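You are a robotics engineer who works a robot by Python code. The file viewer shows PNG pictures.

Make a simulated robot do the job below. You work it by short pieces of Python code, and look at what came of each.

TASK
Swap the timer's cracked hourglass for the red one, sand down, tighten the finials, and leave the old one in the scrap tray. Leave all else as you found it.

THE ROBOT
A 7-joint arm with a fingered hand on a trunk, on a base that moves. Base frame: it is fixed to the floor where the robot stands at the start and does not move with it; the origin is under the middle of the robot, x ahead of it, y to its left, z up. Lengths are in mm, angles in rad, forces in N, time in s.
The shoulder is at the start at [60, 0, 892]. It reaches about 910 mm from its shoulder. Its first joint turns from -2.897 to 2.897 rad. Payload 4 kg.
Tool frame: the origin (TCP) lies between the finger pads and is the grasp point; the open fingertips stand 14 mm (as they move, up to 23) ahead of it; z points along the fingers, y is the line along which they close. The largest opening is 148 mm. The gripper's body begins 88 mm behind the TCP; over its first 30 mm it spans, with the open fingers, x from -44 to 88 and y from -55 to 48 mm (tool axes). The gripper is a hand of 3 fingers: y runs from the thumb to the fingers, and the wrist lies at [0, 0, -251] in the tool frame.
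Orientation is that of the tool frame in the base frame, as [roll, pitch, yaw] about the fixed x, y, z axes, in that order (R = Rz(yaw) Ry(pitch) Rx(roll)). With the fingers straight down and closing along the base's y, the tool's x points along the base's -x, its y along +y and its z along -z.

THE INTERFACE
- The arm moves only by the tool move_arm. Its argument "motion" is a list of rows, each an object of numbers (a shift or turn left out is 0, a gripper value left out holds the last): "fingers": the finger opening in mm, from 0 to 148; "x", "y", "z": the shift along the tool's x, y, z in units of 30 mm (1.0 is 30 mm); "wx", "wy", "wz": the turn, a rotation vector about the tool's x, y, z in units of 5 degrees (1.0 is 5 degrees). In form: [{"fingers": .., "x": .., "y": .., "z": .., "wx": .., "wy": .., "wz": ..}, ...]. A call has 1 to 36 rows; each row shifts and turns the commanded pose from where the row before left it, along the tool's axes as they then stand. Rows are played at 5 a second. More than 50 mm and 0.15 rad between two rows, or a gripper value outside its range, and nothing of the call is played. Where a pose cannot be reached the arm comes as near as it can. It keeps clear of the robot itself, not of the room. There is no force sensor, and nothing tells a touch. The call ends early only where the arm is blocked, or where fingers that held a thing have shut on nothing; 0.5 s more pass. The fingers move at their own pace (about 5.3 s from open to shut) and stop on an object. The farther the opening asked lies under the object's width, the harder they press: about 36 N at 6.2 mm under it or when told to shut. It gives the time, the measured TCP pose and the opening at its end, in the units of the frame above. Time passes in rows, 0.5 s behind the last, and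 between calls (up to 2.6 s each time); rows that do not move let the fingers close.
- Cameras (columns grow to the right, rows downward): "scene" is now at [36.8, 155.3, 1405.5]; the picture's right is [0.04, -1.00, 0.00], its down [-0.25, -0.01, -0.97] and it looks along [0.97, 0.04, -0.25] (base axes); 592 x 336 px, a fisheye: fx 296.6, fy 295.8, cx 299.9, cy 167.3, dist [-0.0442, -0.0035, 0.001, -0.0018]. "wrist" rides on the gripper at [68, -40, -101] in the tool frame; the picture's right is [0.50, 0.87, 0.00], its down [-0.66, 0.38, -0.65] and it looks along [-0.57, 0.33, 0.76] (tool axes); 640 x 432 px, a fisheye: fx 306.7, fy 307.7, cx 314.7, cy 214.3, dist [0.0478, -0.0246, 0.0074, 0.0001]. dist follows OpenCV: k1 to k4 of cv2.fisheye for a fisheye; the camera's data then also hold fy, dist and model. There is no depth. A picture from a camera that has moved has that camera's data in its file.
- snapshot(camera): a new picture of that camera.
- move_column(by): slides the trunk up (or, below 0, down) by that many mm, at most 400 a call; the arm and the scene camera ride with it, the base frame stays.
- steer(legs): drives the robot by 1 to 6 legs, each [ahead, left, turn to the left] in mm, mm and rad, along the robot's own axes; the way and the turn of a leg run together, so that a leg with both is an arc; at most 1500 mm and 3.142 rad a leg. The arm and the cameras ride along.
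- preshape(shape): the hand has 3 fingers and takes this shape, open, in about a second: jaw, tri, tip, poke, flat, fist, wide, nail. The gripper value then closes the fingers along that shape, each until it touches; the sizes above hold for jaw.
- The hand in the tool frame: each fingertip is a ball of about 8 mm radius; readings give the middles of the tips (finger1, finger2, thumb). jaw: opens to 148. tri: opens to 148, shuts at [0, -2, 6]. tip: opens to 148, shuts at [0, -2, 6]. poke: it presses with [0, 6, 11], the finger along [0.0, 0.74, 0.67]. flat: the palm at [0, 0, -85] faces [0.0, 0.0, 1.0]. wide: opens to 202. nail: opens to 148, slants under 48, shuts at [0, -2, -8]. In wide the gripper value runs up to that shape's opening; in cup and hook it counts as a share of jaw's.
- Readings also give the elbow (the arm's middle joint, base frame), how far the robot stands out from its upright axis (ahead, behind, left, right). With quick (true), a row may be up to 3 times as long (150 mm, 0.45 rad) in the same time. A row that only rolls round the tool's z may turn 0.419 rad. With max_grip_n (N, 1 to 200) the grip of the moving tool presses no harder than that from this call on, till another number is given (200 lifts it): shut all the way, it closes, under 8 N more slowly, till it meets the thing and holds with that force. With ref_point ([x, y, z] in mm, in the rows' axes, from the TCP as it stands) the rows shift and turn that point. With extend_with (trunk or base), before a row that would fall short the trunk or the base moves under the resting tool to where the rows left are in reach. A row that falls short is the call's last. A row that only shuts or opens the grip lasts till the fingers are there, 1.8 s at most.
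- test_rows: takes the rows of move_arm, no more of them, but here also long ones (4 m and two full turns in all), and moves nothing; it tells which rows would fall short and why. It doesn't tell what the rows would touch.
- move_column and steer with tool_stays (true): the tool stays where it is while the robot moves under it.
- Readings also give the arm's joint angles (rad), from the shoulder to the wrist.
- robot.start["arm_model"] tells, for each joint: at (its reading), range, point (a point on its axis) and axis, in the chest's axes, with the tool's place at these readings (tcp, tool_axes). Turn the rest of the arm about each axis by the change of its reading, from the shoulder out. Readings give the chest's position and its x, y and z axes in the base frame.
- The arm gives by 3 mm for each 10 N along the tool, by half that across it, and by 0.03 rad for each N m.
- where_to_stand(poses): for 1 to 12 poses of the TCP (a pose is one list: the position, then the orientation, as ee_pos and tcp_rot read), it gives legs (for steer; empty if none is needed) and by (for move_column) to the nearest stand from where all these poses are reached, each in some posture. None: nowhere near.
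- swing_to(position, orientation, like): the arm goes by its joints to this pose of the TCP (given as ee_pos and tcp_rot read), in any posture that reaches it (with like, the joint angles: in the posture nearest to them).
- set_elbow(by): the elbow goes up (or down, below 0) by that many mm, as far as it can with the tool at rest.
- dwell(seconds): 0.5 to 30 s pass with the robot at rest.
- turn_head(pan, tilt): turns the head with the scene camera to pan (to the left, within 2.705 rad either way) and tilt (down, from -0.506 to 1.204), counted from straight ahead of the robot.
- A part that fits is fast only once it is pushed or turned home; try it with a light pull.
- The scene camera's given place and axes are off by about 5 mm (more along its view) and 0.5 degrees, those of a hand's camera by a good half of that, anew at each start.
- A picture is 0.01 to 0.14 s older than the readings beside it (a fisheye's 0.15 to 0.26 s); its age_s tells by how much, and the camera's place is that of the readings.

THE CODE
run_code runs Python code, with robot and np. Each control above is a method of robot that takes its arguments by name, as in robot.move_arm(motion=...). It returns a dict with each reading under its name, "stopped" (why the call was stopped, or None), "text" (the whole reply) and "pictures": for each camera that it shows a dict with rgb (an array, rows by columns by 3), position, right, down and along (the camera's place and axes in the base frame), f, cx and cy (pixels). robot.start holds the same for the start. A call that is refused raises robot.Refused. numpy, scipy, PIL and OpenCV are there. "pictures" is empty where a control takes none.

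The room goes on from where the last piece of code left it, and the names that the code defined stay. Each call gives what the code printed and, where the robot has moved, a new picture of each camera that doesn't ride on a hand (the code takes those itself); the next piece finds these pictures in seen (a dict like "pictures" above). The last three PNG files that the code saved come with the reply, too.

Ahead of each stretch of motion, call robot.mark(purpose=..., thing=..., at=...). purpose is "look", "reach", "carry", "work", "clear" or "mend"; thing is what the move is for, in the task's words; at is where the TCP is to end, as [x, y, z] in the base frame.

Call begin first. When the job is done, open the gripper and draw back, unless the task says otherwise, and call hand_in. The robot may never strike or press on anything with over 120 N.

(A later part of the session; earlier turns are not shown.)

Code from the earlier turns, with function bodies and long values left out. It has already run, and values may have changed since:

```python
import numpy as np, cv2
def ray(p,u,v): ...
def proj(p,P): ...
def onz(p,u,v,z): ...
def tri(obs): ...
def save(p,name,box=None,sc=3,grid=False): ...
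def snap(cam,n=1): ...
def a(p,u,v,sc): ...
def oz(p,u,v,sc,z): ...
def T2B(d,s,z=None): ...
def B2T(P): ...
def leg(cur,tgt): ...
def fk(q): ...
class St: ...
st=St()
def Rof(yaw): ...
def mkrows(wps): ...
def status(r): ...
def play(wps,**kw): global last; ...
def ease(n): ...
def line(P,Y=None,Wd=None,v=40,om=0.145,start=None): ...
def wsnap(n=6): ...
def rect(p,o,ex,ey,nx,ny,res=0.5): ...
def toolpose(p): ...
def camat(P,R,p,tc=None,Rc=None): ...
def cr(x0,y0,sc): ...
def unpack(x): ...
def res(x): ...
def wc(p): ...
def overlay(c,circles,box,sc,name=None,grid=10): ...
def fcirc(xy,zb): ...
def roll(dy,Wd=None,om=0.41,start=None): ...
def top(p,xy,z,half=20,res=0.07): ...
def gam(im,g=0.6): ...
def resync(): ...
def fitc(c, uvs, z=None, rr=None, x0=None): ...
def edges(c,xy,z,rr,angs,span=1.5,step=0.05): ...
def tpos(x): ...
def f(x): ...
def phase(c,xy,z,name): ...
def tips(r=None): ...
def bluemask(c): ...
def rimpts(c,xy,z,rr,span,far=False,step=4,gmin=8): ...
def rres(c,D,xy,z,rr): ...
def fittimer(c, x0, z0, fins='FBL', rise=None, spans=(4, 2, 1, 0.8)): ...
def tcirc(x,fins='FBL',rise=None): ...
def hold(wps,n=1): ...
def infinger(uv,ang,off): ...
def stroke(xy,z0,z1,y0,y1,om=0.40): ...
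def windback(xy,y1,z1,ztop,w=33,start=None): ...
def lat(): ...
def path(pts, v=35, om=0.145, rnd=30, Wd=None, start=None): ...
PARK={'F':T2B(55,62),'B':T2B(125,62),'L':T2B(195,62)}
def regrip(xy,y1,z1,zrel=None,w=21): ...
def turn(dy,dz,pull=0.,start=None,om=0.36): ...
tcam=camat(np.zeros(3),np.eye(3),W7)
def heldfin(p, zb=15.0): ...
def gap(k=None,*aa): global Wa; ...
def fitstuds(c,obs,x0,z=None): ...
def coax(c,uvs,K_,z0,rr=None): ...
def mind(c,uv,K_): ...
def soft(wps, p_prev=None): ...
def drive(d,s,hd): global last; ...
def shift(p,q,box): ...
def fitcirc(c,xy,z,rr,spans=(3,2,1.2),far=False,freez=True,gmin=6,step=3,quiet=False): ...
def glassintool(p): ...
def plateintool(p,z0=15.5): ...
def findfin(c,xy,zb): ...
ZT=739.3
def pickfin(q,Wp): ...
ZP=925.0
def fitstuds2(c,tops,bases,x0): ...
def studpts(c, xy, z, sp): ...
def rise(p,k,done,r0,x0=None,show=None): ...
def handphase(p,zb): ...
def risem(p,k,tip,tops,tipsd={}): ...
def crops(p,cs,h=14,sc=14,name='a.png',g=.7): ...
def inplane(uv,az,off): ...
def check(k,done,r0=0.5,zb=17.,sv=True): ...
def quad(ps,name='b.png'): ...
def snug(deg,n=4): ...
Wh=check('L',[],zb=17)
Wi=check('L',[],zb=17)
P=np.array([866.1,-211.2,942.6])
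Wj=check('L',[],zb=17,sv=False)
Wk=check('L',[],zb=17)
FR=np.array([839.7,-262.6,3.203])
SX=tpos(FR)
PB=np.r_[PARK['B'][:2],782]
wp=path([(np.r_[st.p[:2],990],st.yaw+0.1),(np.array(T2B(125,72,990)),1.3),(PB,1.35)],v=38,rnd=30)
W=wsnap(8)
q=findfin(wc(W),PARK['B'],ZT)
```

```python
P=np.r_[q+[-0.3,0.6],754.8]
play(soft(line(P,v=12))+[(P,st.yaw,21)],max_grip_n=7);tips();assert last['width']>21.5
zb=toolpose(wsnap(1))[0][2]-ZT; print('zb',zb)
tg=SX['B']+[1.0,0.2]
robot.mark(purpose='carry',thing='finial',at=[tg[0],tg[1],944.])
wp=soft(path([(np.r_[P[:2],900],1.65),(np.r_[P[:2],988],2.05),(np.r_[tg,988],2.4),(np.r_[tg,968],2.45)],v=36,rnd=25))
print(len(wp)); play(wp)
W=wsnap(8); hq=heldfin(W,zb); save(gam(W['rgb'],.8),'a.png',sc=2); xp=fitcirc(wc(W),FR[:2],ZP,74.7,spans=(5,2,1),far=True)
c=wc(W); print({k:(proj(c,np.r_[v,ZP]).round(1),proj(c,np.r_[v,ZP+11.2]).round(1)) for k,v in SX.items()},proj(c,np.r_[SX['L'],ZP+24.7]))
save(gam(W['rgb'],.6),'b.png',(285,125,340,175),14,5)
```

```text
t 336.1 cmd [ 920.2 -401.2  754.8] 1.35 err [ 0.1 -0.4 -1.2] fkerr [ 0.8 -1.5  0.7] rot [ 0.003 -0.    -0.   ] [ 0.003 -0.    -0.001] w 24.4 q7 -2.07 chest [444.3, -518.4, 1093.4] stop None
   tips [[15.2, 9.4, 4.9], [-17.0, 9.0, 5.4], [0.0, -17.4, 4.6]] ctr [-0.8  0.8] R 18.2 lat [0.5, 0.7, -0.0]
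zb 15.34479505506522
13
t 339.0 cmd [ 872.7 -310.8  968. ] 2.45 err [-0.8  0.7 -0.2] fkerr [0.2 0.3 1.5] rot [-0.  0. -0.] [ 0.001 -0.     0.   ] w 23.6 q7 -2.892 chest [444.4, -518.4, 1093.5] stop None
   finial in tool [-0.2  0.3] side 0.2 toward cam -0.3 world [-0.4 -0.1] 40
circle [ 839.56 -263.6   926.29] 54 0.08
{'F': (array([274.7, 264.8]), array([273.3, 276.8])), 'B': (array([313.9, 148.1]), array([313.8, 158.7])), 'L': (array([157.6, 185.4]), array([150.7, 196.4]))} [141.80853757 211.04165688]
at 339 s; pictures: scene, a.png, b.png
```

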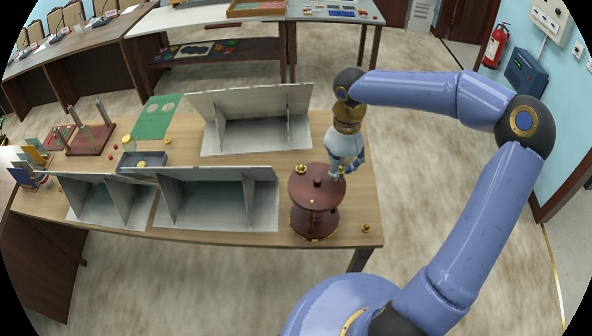

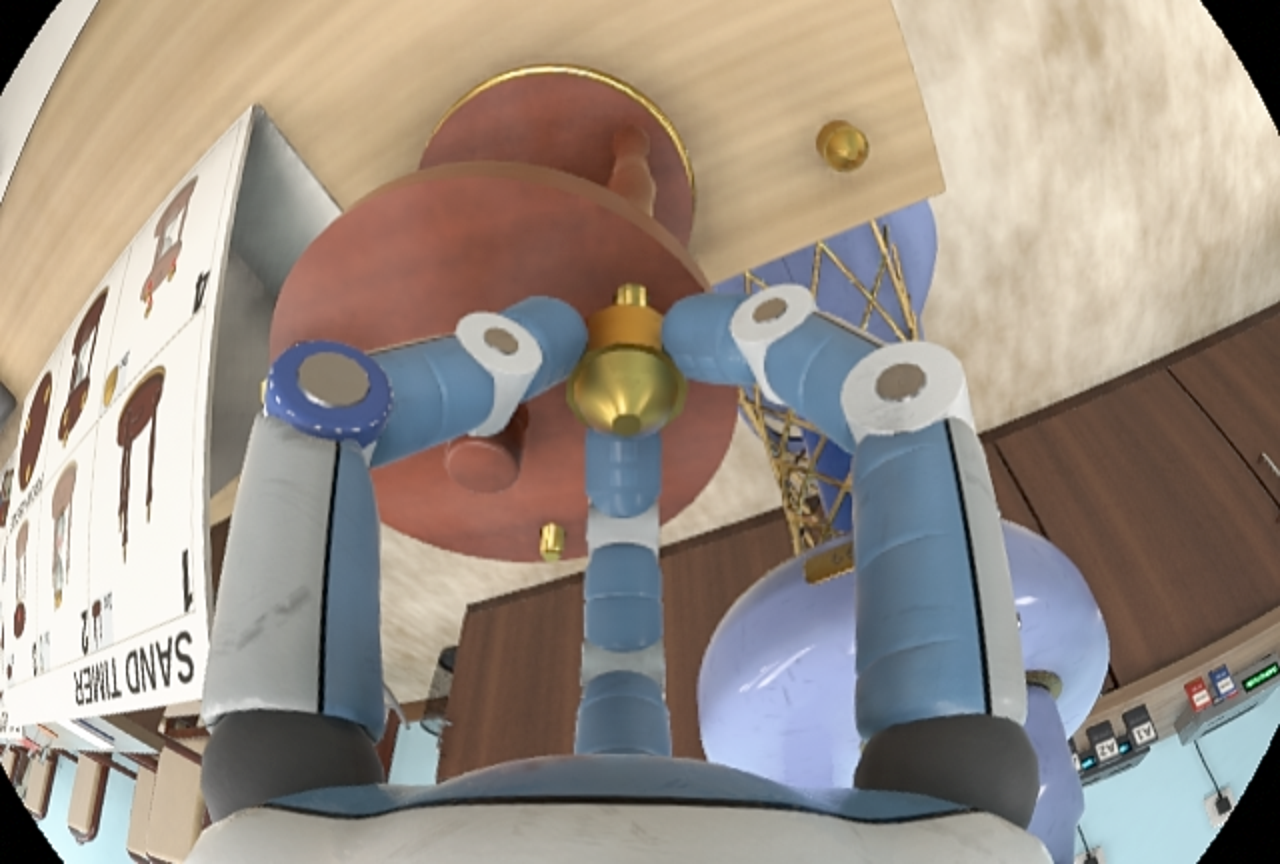

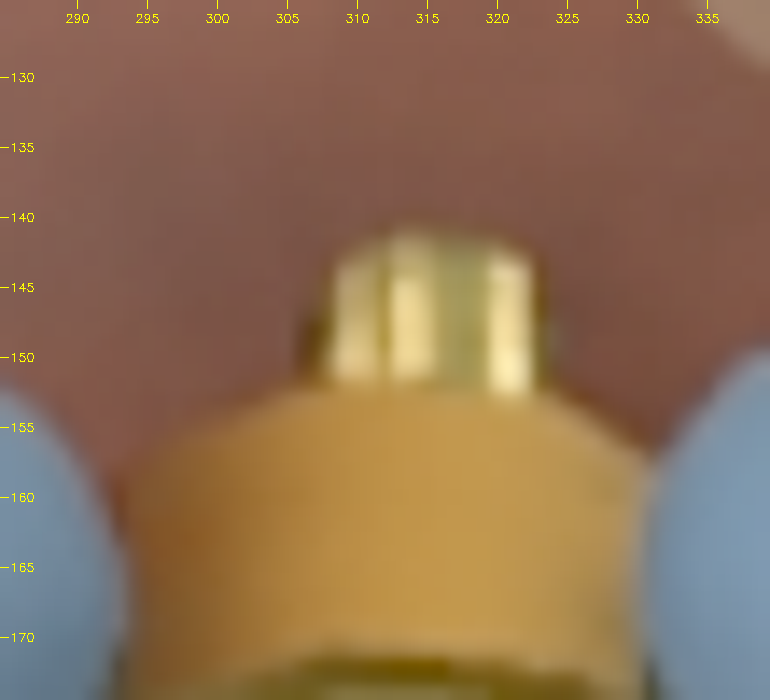

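```python
tp=toolpose(W)[0]; print(tp)
for z in (925.6,926.3):
    a=onz(c,315.4,141.0,z); d=np.array(c['position'])[:2]-a[:2]; d/=np.linalg.norm(d); s=a[:2]-3.3*d
    print(z,s.round(2), 'stud - finial',(s-tp[:2]-(Rof(st.yaw)@np.r_[hq,0])[:2]).round(2))
crops(W,[(276,272),(313,211)])
ct=dict(tcam); 
for zb_ in (14.5,15.3,16): print(zb_, onz(ct,313,151.8,zb_)[:2]-12.7*np.array([.866,-.5]), onz(ct,313,211.3,zb_-24.7)[:2])
```

```text
[ 872.5222291  -310.43461489  968.44836332]
925.6 [ 872.82 -312.  ] stud - finial [ 0.67 -1.42]
926.3 [ 873.18 -312.05] stud - finial [ 1.03 -1.48]
14.5 [0.63019899 0.00026902] [ 0.72169178 -0.00530619]
15.3 [0.24009311 0.22167195] [0.13147854 0.33101273]
16 [-0.10124954  0.41539952] [-0.38495803  0.62529179]
at 339 s; pictures: a.png
```

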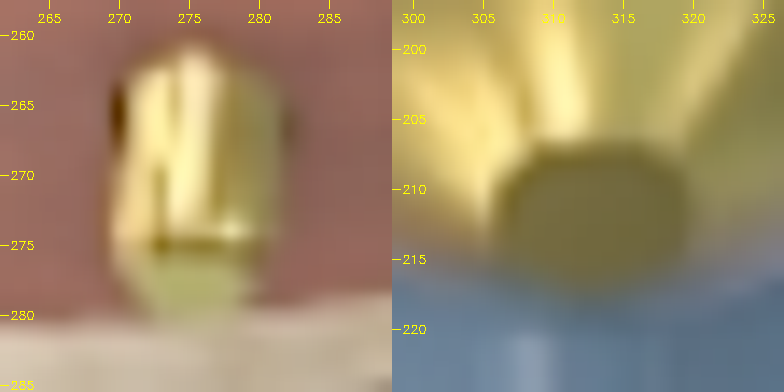

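```python
xy=np.array([873.0,-312.1])
play([(np.r_[xy,z],2.45,None) for z in (964,958.5,954,951,948.3,946.3,945.2,944.9)],max_grip_n=7); tips()
W=wsnap(6); hq=heldfin(W,zb); xp=fitcirc(wc(W),FR[:2],ZP,74.7,spans=(5,2,1),far=True); print('over plate',toolpose(W)[0][2]-xp[2]); save(gam(W['rgb'],.8),'a.png',sc=1.5); crops(W,[(313,211)],name='b.png')
```

```text
t 340.7 cmd [ 873.  -312.1  944.9] 2.45 err [-0.8  1.8  0.3] fkerr [-1.1 -0.7  2.1] rot [-0.     0.     0.001] [ 0.001  0.003 -0.001] w 23.3 q7 -2.869 chest [444.0, -518.2, 1093.5] stop None
   tips [[15.2, 9.4, 4.9], [-17.0, 9.0, 5.4], [0.0, -17.4, 4.6]] ctr [-0.8  0.8] R 18.2 lat [0.5, 0.7, -0.0]
   finial in tool [-0.5  0.4] side 0.1 toward cam -0.6 world [-0.6  0. ] 40
circle [ 839.66 -263.27  925.11] 56 0.1
over plate 20.601821359263113
at 341 s; pictures: scene, a.png, b.png
```

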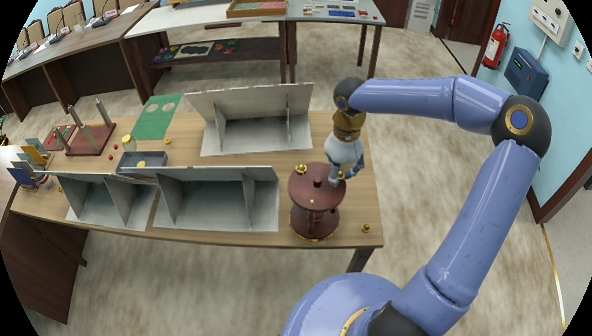

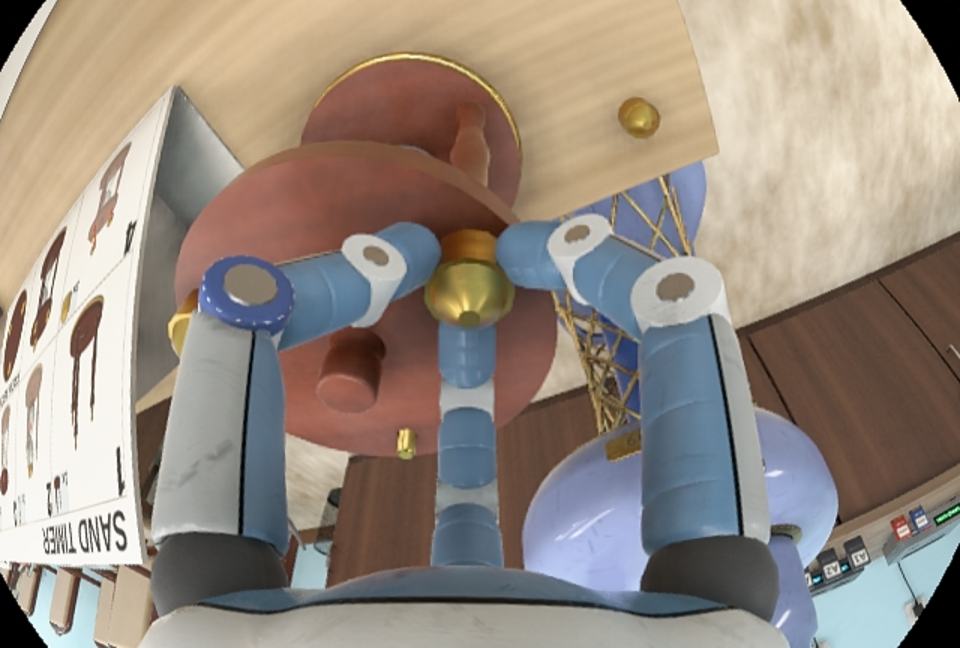

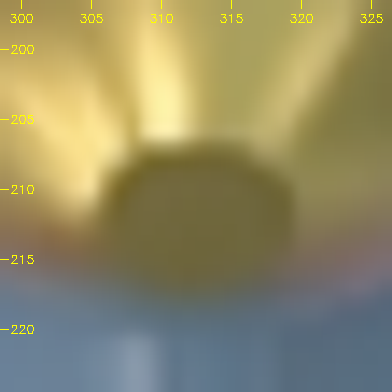

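```python
robot.mark(purpose='work',thing='finial',at=[873.,-312.1,943.])
play(turn(-6.3,-1.3),max_grip_n=7); W1=check('B',['L'],4.3,zb=15)
```

```text
t 345.0 cmd [ 873.  -312.1  943.6] -3.85 err [-0.9  0.1  0.7] fkerr [-0.6 -0.2  2.4] rot [ 0.003 -0.002  0.001] [ 0.005 -0.002  0.002] w 23.0 q7 2.677 chest [444.1, -518.2, 1093.8] stop None
   tips [[15.2, 9.4, 4.9], [-16.1, 7.9, 4.9], [0.2, -18.3, 6.2]] ctr [-0.  -0.3] R 18.0 lat [0.5, 1.2, 0.2]
   finial in tool [-0.2  0.1] side -0.0 toward cam -0.3 world [-0.3  0.1] 48
   corner in hand 22.9 amp 0.15 corner vs frame 23.0
   frame [ 843.112 -262.061    3.243] plate [ 843.2 -261.7  925.8] RISE 2.32 34 [16, 5, 20] TCP over plate 18.8 axis-TCP [4.5 3. ]
at 345 s; pictures: scene, a.png
```

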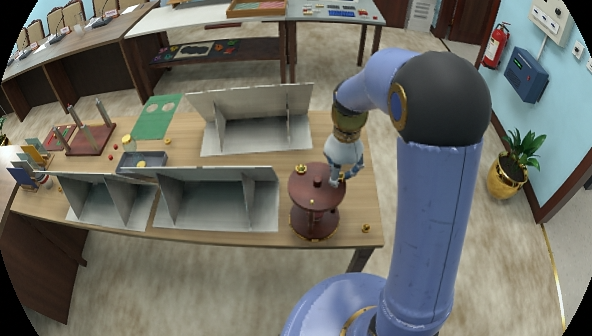

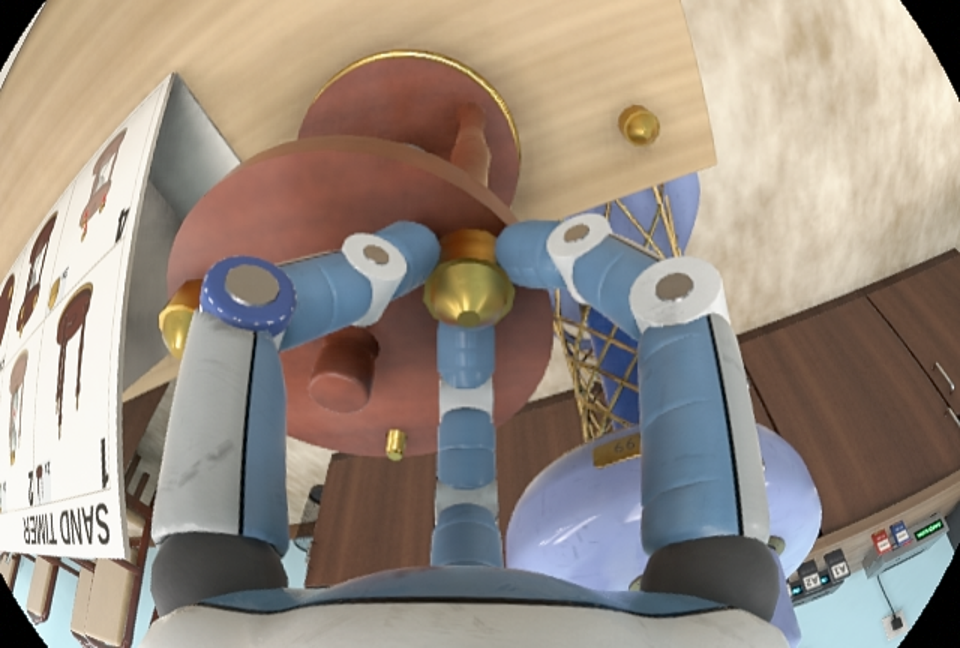

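```python
play(regrip(xy,2.45,944.6,944.2,w=21),max_grip_n=7); W2=check('B',['L'],4.0,zb=15.5); crops(W2,[(313,211),(270,300)],name='b.png')
```

```text
t 351.3 cmd [ 873.  -312.1  944.6] 2.45 err [-1.3  0.1  0.4] fkerr [ 0.5 -1.4  1. ] rot [-0.003  0.001 -0.002] [-0.002  0.001 -0.004] w 24.6 q7 -2.89 chest [444.3, -518.3, 1093.5] stop None
   tips [[15.2, 9.4, 4.9], [-17.0, 9.3, 5.5], [0.4, -19.0, 5.6]] ctr [-0.9 -0.3] R 18.8 lat [0.5, 0.4, 0.4]
   finial in tool [-1.5  0.5] side -0.3 toward cam -1.5 world [-1.4  0.6] 52
   corner in hand 23.5 amp 0.18 corner vs frame 23.3
   frame [ 840.262 -264.07     3.209] plate [ 839.8 -263.6  926.6] RISE 4.31 46 [23, 15, 16] TCP over plate 18.5 axis-TCP [-0.1  0.3]
at 351 s; pictures: scene, a.png, b.png
```

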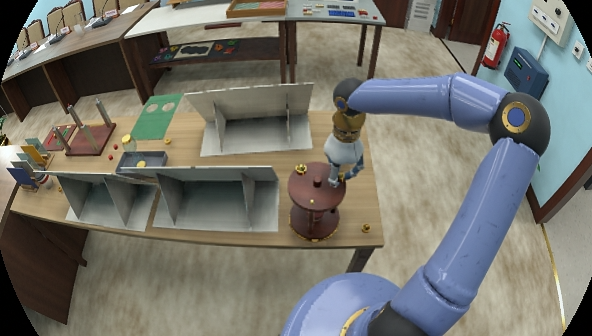

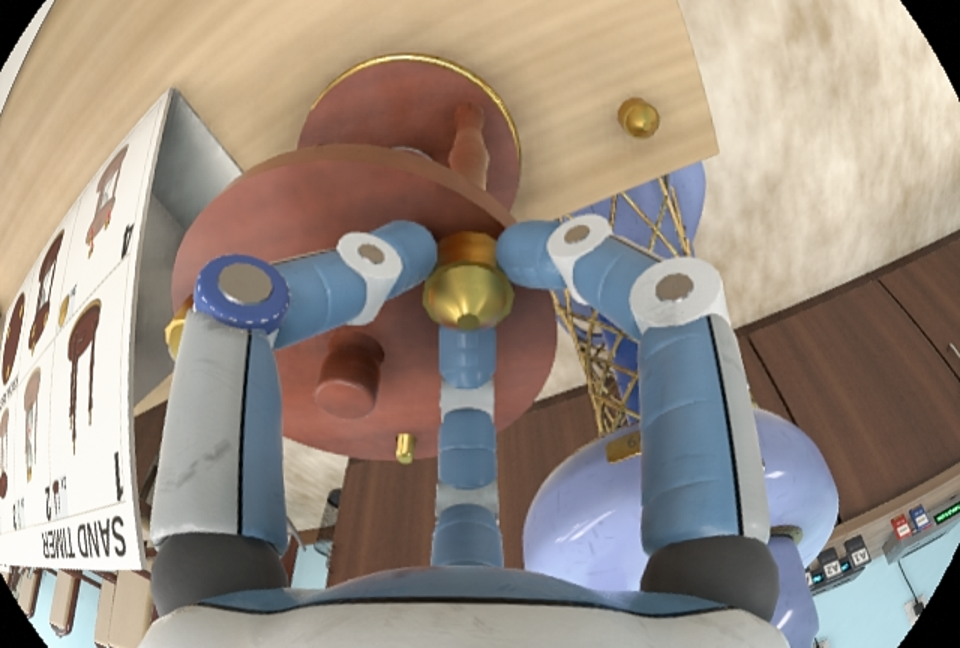

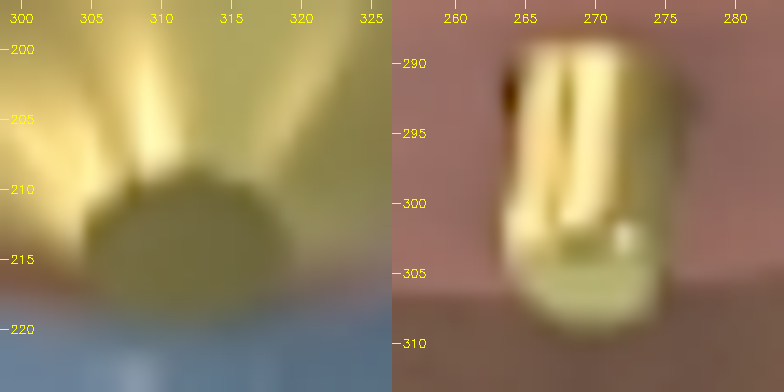

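```python
play(turn(-6.3,-1.1),max_grip_n=7); tips(); assert last['width']>22.3 and abs(lat()).max()<4
play(regrip(xy,2.45,944.2,943.6,w=21),max_grip_n=7); W3=check('B',['L'],3.0,zb=15.5)
```

```text
t 355.7 cmd [ 873.  -312.1  943.5] -3.85 err [-0.6  0.  -1.7] fkerr [ 0.2 -1.2  0.8] rot [ 0.002  0.003 -0.002] [ 0.004  0.001 -0.   ] w 23.7 q7 2.653 chest [444.5, -518.3, 1093.0] stop None
   tips [[14.6, 9.1, 4.9], [-16.3, 9.6, 5.4], [0.4, -19.0, 5.6]] ctr [-1.  -0.6] R 18.4 lat [0.6, -0.2, 0.4]
t 361.8 cmd [ 873.  -312.1  944.2] 2.45 err [-0.6  0.4 -2. ] fkerr [-0.7 -0.8 -0.1] rot [-0.001  0.001  0.001] [0.001 0.002 0.   ] w 23.8 q7 -2.894 chest [444.3, -518.3, 1093.9] stop None
   tips [[16.5, 9.4, 5.0], [-16.3, 9.6, 5.4], [-0.8, -18.0, 5.1]] ctr [0.  0.6] R 18.6 lat [-0.1, -0.2, -0.8]
   finial in tool [-0.9  0.5] side -0.1 toward cam -1.0 world [-1.   0.2] 52
   corner in hand 20.2 amp 0.17 corner vs frame 26.7
   frame [ 840.362 -263.921    3.208] plate [ 839.9 -263.6  926.1] RISE 2.93 42 [23, 15, 17] TCP over plate 17.4 axis-TCP [0.1 0.1]
at 362 s; pictures: scene, a.png
```

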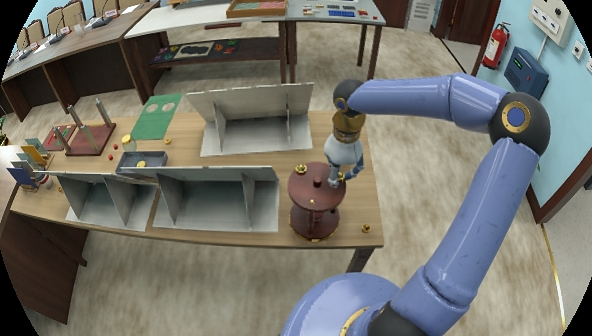

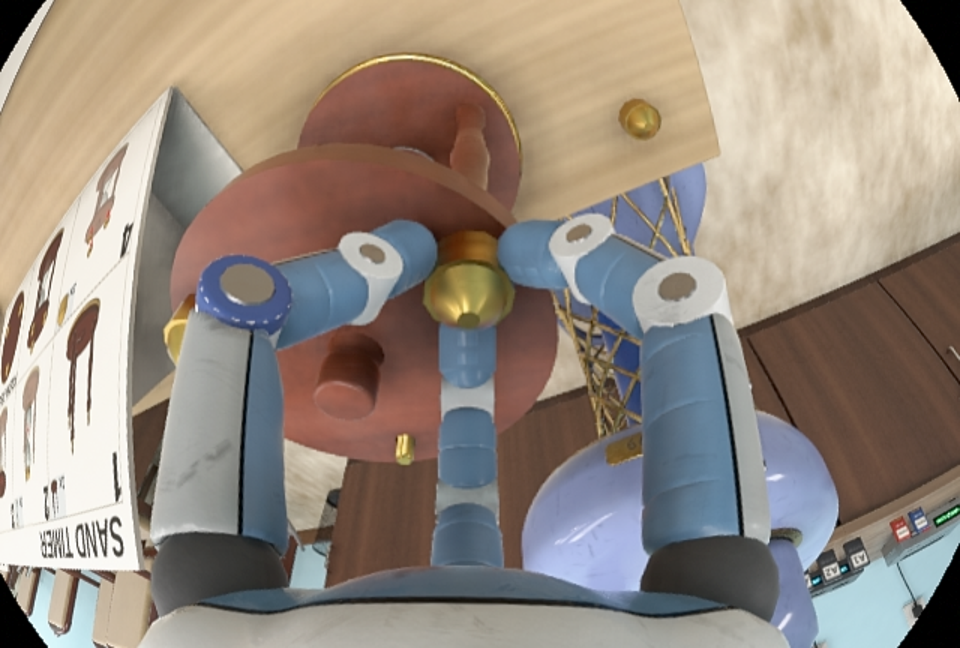

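```python
def ok(): tips(); assert last['width']>22.3 and abs(lat()).max()<3
play(turn(-3.15,-0.4,om=0.3),max_grip_n=7); ok()
play(turn(-3.15,-0.4,om=0.3),max_grip_n=7); ok()
play(regrip(xy,2.45,943.6,943.4,w=21),max_grip_n=7); W4=check('B',['L'],1.7,zb=15.5)
```

```text
t 365.0 cmd [ 873.  -312.1  943.8] -0.7 err [-0.8 -0.2 -1.8] fkerr [-0.4 -1.2  0.6] rot [ 0.    -0.     0.004] [ 0.003 -0.002  0.002] w 23.9 q7 -0.204 chest [444.3, -518.4, 1093.9] stop None
   tips [[16.5, 9.4, 5.0], [-15.2, 8.8, 5.1], [0.2, -19.2, 4.3]] ctr [ 0.8 -0.6] R 18.6 lat [-0.1, -0.0, 0.2]
t 368.8 cmd [ 873.  -312.1  943.4] -3.85 err [-0.3  0.2 -1.2] fkerr [-0.6 -0.5  0.8] rot [0.003 0.    0.007] [0.001 0.002 0.006] w 22.3 q7 2.641 chest [444.4, -518.1, 1093.2] stop None
   tips [[16.5, 9.4, 5.0], [-15.6, 8.7, 5.8], [-0.8, -18.4, 5.2]] ctr [ 0.6 -0. ] R 18.4 lat [-0.1, 0.3, -0.8]
Traceback (most recent call last):
  File "code108", line 3, in <module>
    play(turn(-3.15,-0.4,om=0.3),max_grip_n=7); ok()
                                                ~~^^
  File "code108", line 1, in ok
    def ok(): tips(); assert last['width']>22.3 and abs(lat()).max()<3
                             ^^^^^^^^^^^^^^^^^^^^^^^^^^^^^^^^^^^^^^^^^
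AssertionError
at 369 s; pictures: scene
```

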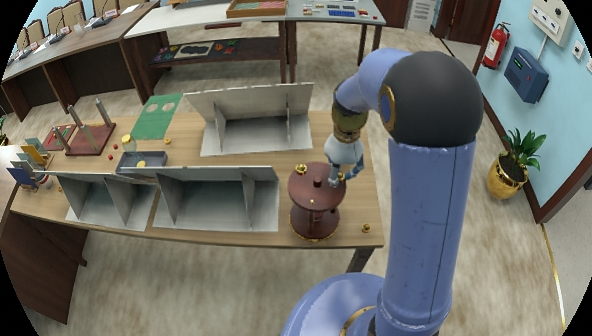

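```python
def ok(): tips(); assert last['width']>21.8 and abs(lat()).max()<3
W=wsnap(3); heldfin(W,15)
play(regrip(xy,2.45,943.6,943.4,w=21),max_grip_n=7); W4=check('B',['L'],1.7,zb=15.5)
```

```text
finial in tool [-0.2  0.1] side -0.1 toward cam -0.2 world [-0.2  0.1] 39
t 375.6 cmd [ 873.  -312.1  943.6] 2.45 err [-2.  -1.   0.9] fkerr [-0.8 -2.5  3.1] rot [-0.005  0.004 -0.   ] [-0.007  0.004 -0.002] w 26.2 q7 -2.915 chest [444.3, -518.3, 1093.0] stop None
   tips [[15.5, 9.7, 4.3], [-15.5, 9.4, 4.6], [0.1, -18.7, 4.6]] ctr [ 0.1 -0.3] R 18.4 lat [0.7, -0.4, 0.1]
   finial in tool [0.3 0.6] side 0.7 toward cam 0.0 world [-0.1 -0.6] 22
   corner in hand 14.2 amp 0.09 corner vs frame 2.6
   frame [ 840.364 -264.189    3.207] plate [ 839.9 -263.8  925.2] RISE 1.56 36 [21, 15, 16] TCP over plate 19.8 axis-TCP [0.5 0.8]
at 376 s; pictures: scene, a.png
```

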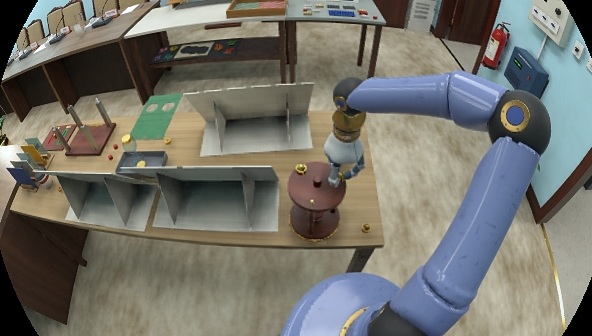

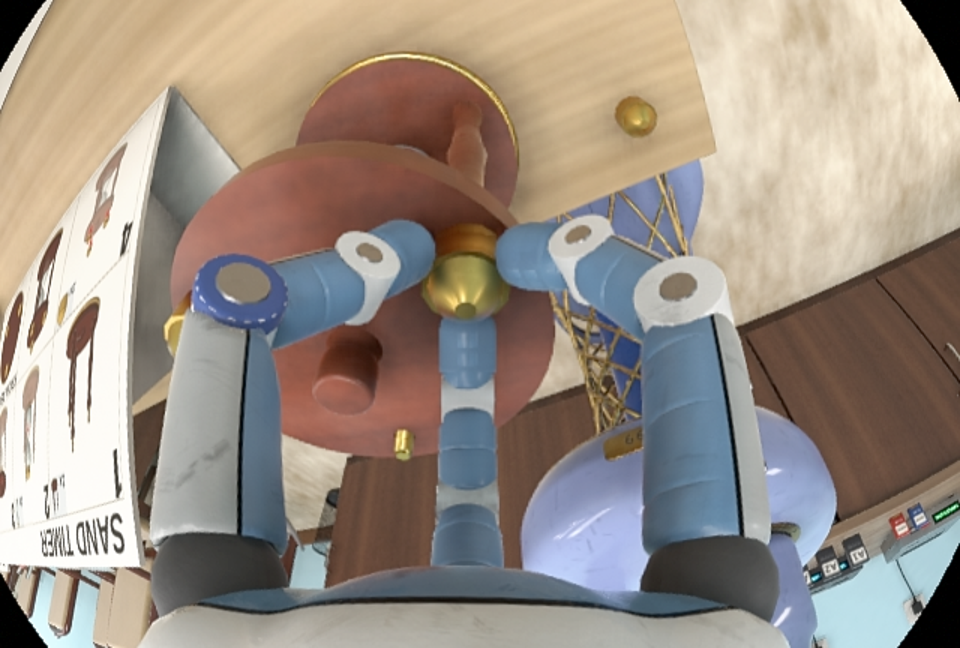

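```python
play(turn(-np.radians(225),-1.2,om=0.33),max_grip_n=7); W5=check('B',['L'],0.8,zb=17.5)
```

```text
t 378.9 cmd [ 873.  -312.1  942.4] -1.477 err [-1.5  1.3  1.8] fkerr [-1.5 -0.3  0.1] rot [0.005 0.001 0.005] [0.003 0.002 0.003] w 26.1 q7 0.489 chest [443.5, -517.2, 1090.5] stop None
   tips [[15.5, 9.7, 4.3], [-16.3, 7.7, 5.4], [0.1, -18.7, 4.6]] ctr [ 0.2 -0.4] R 18.3 lat [0.7, 1.5, 0.1]
   finial in tool [-0.4 -0.4] side -0.6 toward cam -0.1 world [-0.4 -0.4] 36
   corner in hand 17.8 amp 0.18 corner vs frame 14.1
   frame [ 839.506 -264.128    3.207] plate [ 839.4 -263.8  925. ] RISE 0.17 33 [20, 0, 18] TCP over plate 18.1 axis-TCP [-0.3 -0.6]
at 379 s; pictures: scene, a.png
```

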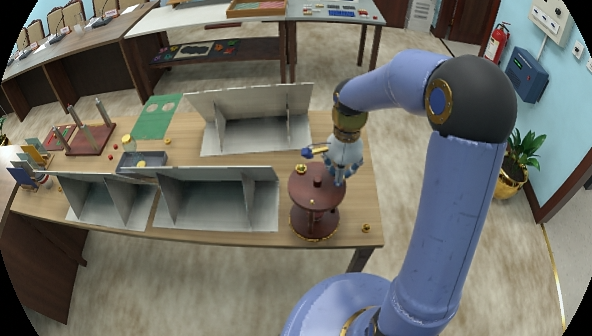

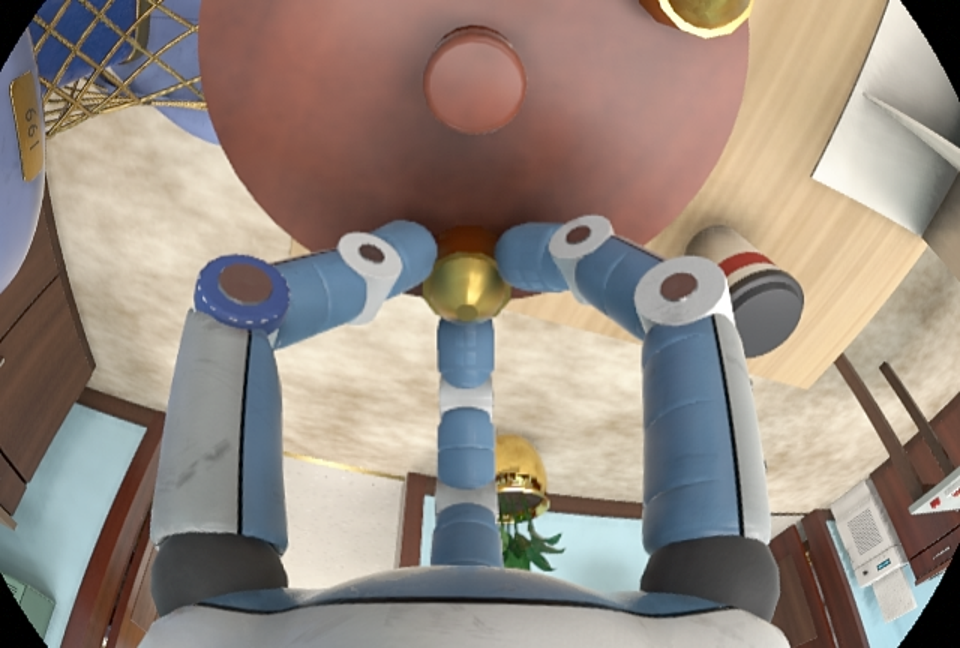

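```python
play(turn(-np.radians(135),-0.2,om=0.27),max_grip_n=7); W6=check('B',['L'],0.3,zb=17.5)
```

```text
t 381.6 cmd [ 873.  -312.1  942.2] -3.833 err [-1.6  1.6  1.8] fkerr [-1.2 -0.   1. ] rot [0.001 0.002 0.002] [0.001 0.    0.003] w 24.7 q7 2.621 chest [443.6, -517.3, 1090.5] stop None
   tips [[15.5, 9.7, 4.3], [-16.2, 9.0, 5.4], [0.1, -18.7, 4.6]] ctr [-0.1 -0.2] R 18.5 lat [0.7, 0.3, 0.1]
   finial in tool [-0.4 -0.1] side -0.3 toward cam -0.3 world [-0.2  0.4] 41
   corner in hand 16.7 amp 0.17 corner vs frame 0.1
   frame [ 839.974 -263.044    3.207] plate [ 839.8 -262.7  925.3] RISE 0.34 44 [22, 15, 17] TCP over plate 17.8 axis-TCP [0.1 0.3]
at 382 s; pictures: scene, a.png
```

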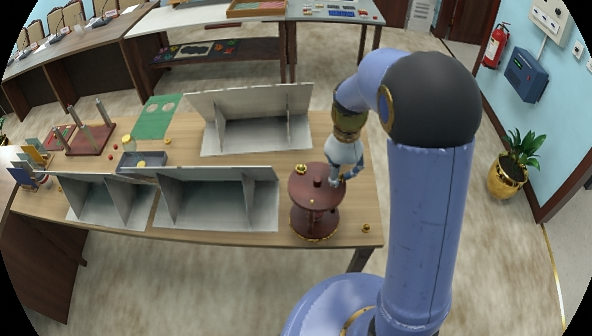

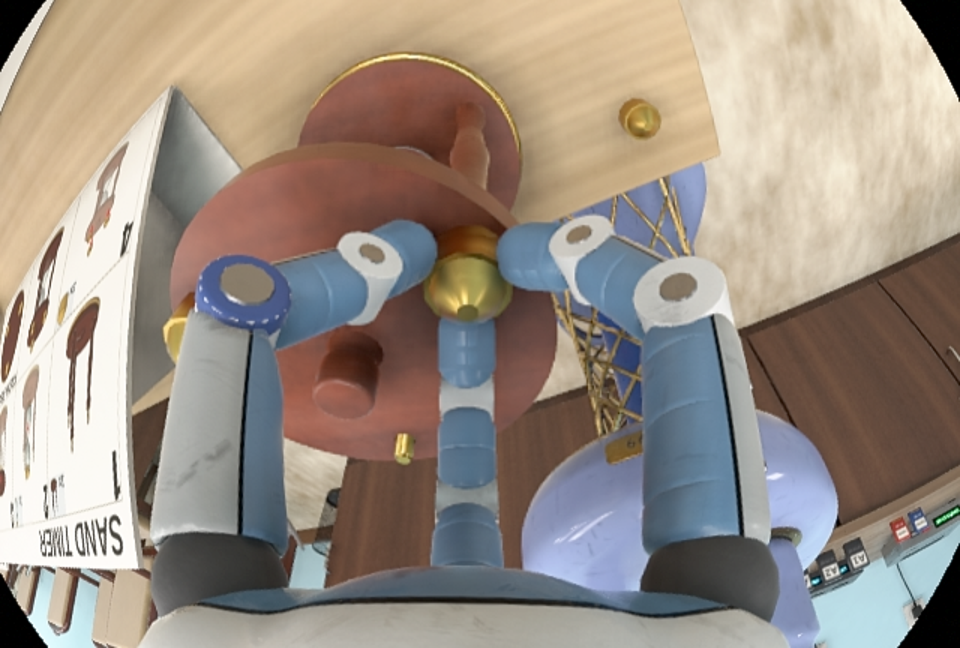

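```python
xy=np.array([873.1,-311.8])
play(regrip(xy,2.45,942.0,942.4,w=21),max_grip_n=13); W7=check('B',['L'],0.3,zb=17,sv=False)
play(turn(-np.radians(75),-0.1,om=0.24),max_grip_n=13); W8=check('B',['L'],0.,zb=17); quad([W7,W8])
```

```text
t 387.5 cmd [ 873.1 -311.8  942. ] 2.45 err [-2.2  2.1  0.4] fkerr [-1.3 -0.3 -0.4] rot [-0.004 -0.003 -0.001] [-0.002 -0.002 -0.003] w 24.1 q7 -2.918 chest [443.7, -517.2, 1090.6] stop None
   tips [[14.1, 8.8, 4.6], [-14.0, 8.9, 5.3], [0.7, -18.0, 4.7]] ctr [ 0.  -0.9] R 17.1 lat [0.6, -0.7, 0.7]
   finial in tool [-0.7 -0.1] side -0.4 toward cam -0.6 world [-0.5  0.5] 45
   corner in hand 18.1 amp 0.15 corner vs frame 28.7
   frame [ 839.93  -262.59     3.207] plate [ 839.5 -262.2  925.2] RISE 0.38 49 [22, 15, 17] TCP over plate 16.8 axis-TCP [0.2 0.4]
t 389.3 cmd [ 873.1 -311.8  941.9] 1.141 err [-1.4 -1.1  0.7] fkerr [-1.7 -1.1 -1. ] rot [0.001 0.002 0.01 ] [0.    0.002 0.009] w 23.7 q7 -1.831 chest [443.5, -517.3, 1090.7] stop None
   tips [[15.9, 6.4, 4.8], [-13.4, 12.5, 4.5], [-0.8, -17.1, 5.4]] ctr [-0.6  0.5] R 17.6 lat [-2.4, -4.1, -0.8]
   finial in tool [-1.5  0.5] side -0.3 toward cam -1.5 world [0.2 1.6] 40
   corner in hand 27.2 amp 0.11 corner vs frame 4.6
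   frame [ 840.579 -263.688    3.198] plate [ 840.3 -263.8  925.9] RISE 0.19 31 [24, 0, 15] TCP over plate 15.9 axis-TCP [0.3 0.3]
at 389 s; pictures: scene, a.png, b.png
```

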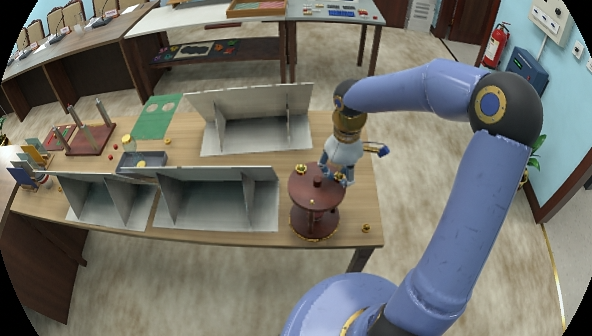

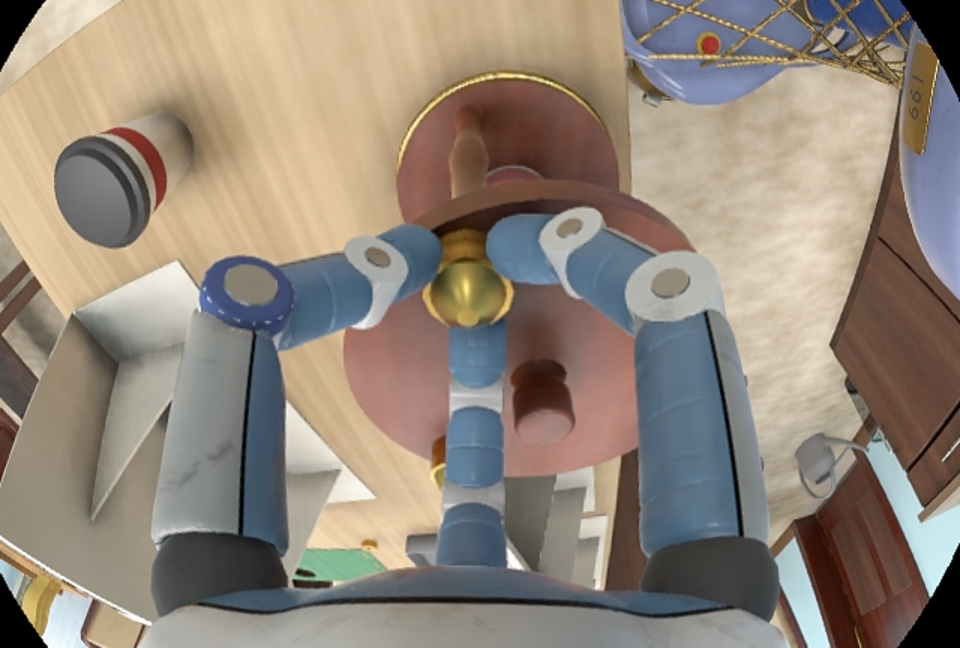

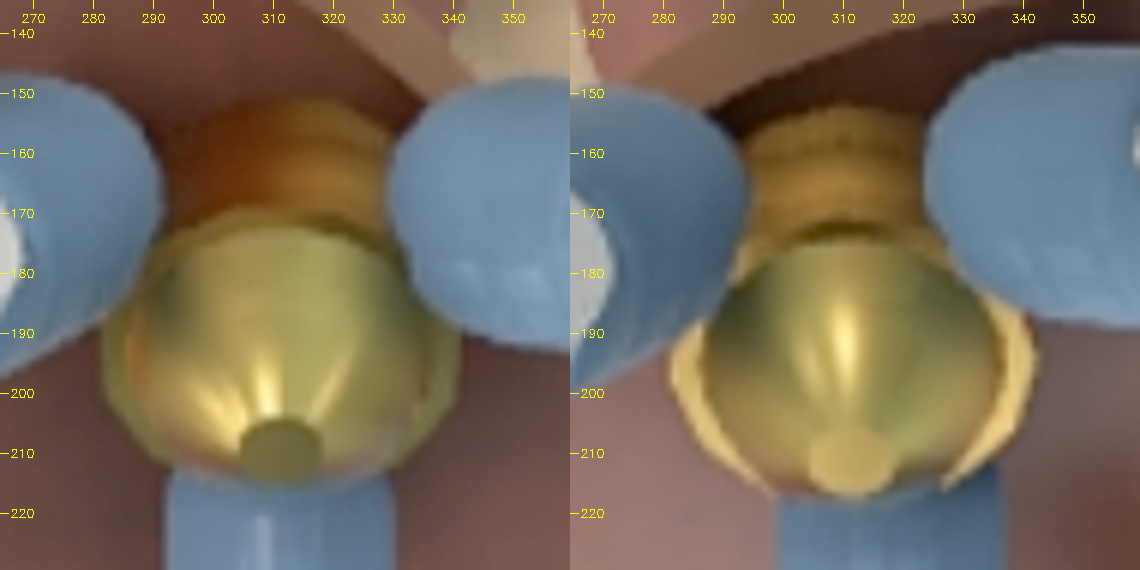

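```python
play(snug(24,3),max_grip_n=19); W9=check('B',['L'],0.,zb=16.3); quad([W8,W9])
```

```text
t 390.8 cmd [ 873.1 -311.8  941.9] 0.722 err [-2.9  2.7  1.6] fkerr [-1.6  2.3 -0.9] rot [0.002 0.002 0.005] [0.003 0.003 0.005] w 23.0 q7 -1.468 chest [444.1, -516.6, 1090.5] stop None
   tips [[2.0, 15.4, 0.9], [-11.6, 8.8, 3.4], [-0.4, -18.1, 4.7]] ctr [ 1.8 -1.4] R 16.8 lat [12.3, -1.8, -0.4]
   finial in tool [ 1.1 -2.4] side -1.6 toward cam 2.2 world [ 0.8 -2.6] 42
   corner in hand 15.0 amp 0.17 corner vs frame 22.8
   frame [ 841.02  -263.817    3.206] plate [ 840.4 -264.   925.5] RISE -1.36 45 [15, 15, 33] TCP over plate 16.6 axis-TCP [ 1.6 -2. ]
at 391 s; pictures: scene, a.png, b.png
```

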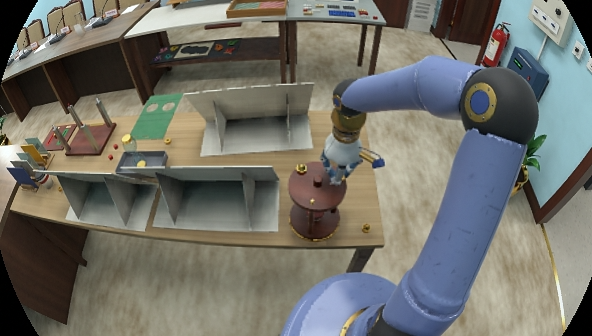

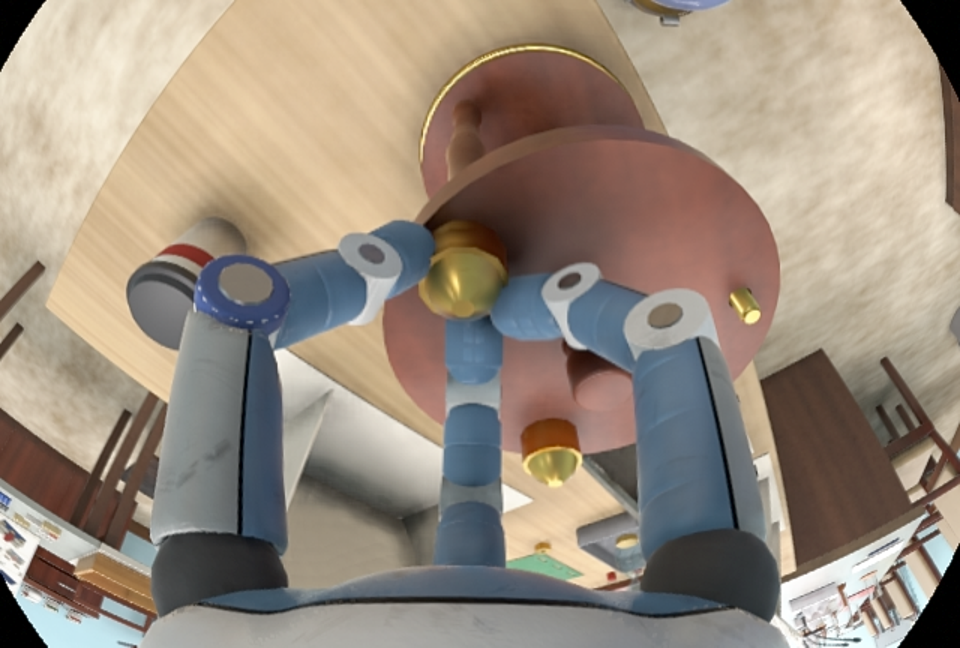

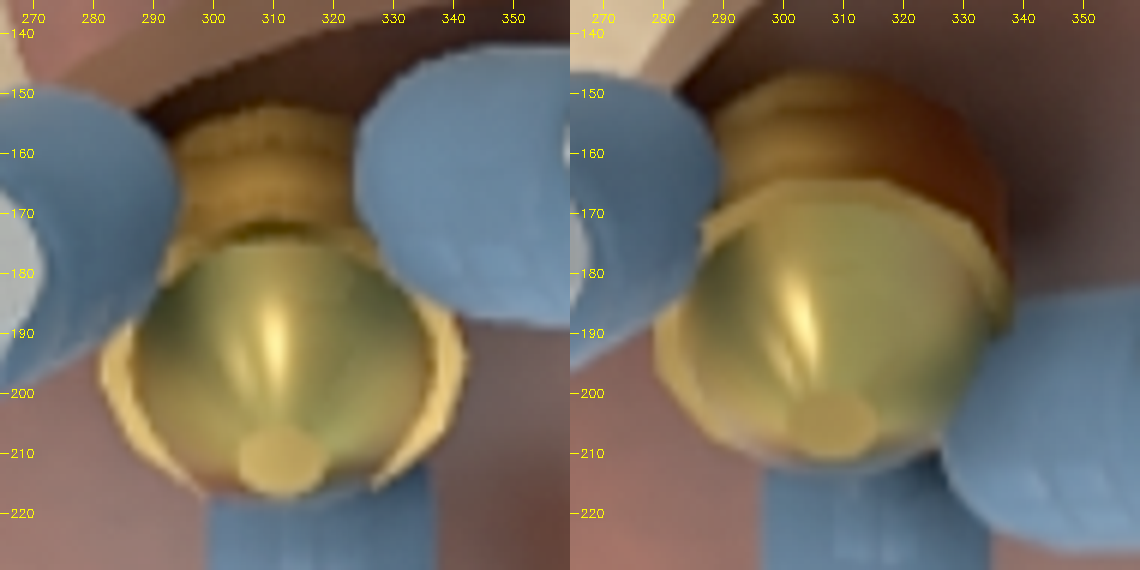

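```python
P=np.array([873.8,-312.2,942.0])
play([(P,st.yaw+0.05,31),(P,st.yaw+0.05,21)],max_grip_n=18); Wj=check('B',['L'],0.,zb=16.5,sv=False)
play(snug(24,3)[1:],max_grip_n=18); Wk=check('B',['L'],0.,zb=16.5); quad([Wj,Wk])
```

```text
t 392.4 cmd [ 873.8 -312.2  942. ] 0.772 err [-1.5  2.5 -0.5] fkerr [ 0.3  0.8 -1. ] rot [ 0.003  0.005 -0.003] [ 0.004  0.002 -0.004] w 25.7 q7 -1.51 chest [444.2, -516.9, 1090.4] stop None
   tips [[13.2, 12.4, 4.3], [-13.3, 7.9, 4.1], [-1.0, -18.6, 3.6]] ctr [ 1.9 -1.2] R 17.7 lat [4.1, -0.2, -1.0]
   finial in tool [ 1.2 -1.1] side -0.3 toward cam 1.6 world [-0.1 -1.6] 40
   corner in hand 19.2 amp 0.17 corner vs frame 21.5
   frame [ 843.186 -262.359    3.198] plate [ 842.7 -263.1  925. ] RISE -3.94 40 [21, 15, 31] TCP over plate 16.5 axis-TCP [1.6 0.2]
t 393.6 cmd [ 873.8 -312.2  942. ] 0.353 err [-0.9  0.1  0.7] fkerr [ 0.6  0.9 -0.8] rot [0.004 0.002 0.008] [0.006 0.002 0.01 ] w 25.5 q7 -1.161 chest [444.6, -517.1, 1090.5] stop None
   tips [[17.7, 7.6, 5.5], [-10.9, 9.3, 3.8], [-1.0, -18.6, 3.6]] ctr [ 2.8 -1.5] R 17.5 lat [-2.3, -2.6, -1.0]
   finial in tool [ 1.5 -0.6] side 0.3 toward cam 1.6 world [-1.2 -1. ] 25
   corner in hand 16.1 amp 0.05 corner vs frame 0.6
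   frame [ 843.108 -262.75     3.156] plate [ 843.  -263.4  925.3] RISE -2.43 43 [20, 15, 20] TCP over plate 16.6 axis-TCP [-0.9 -0.7]
at 394 s; pictures: scene, a.png, b.png
```

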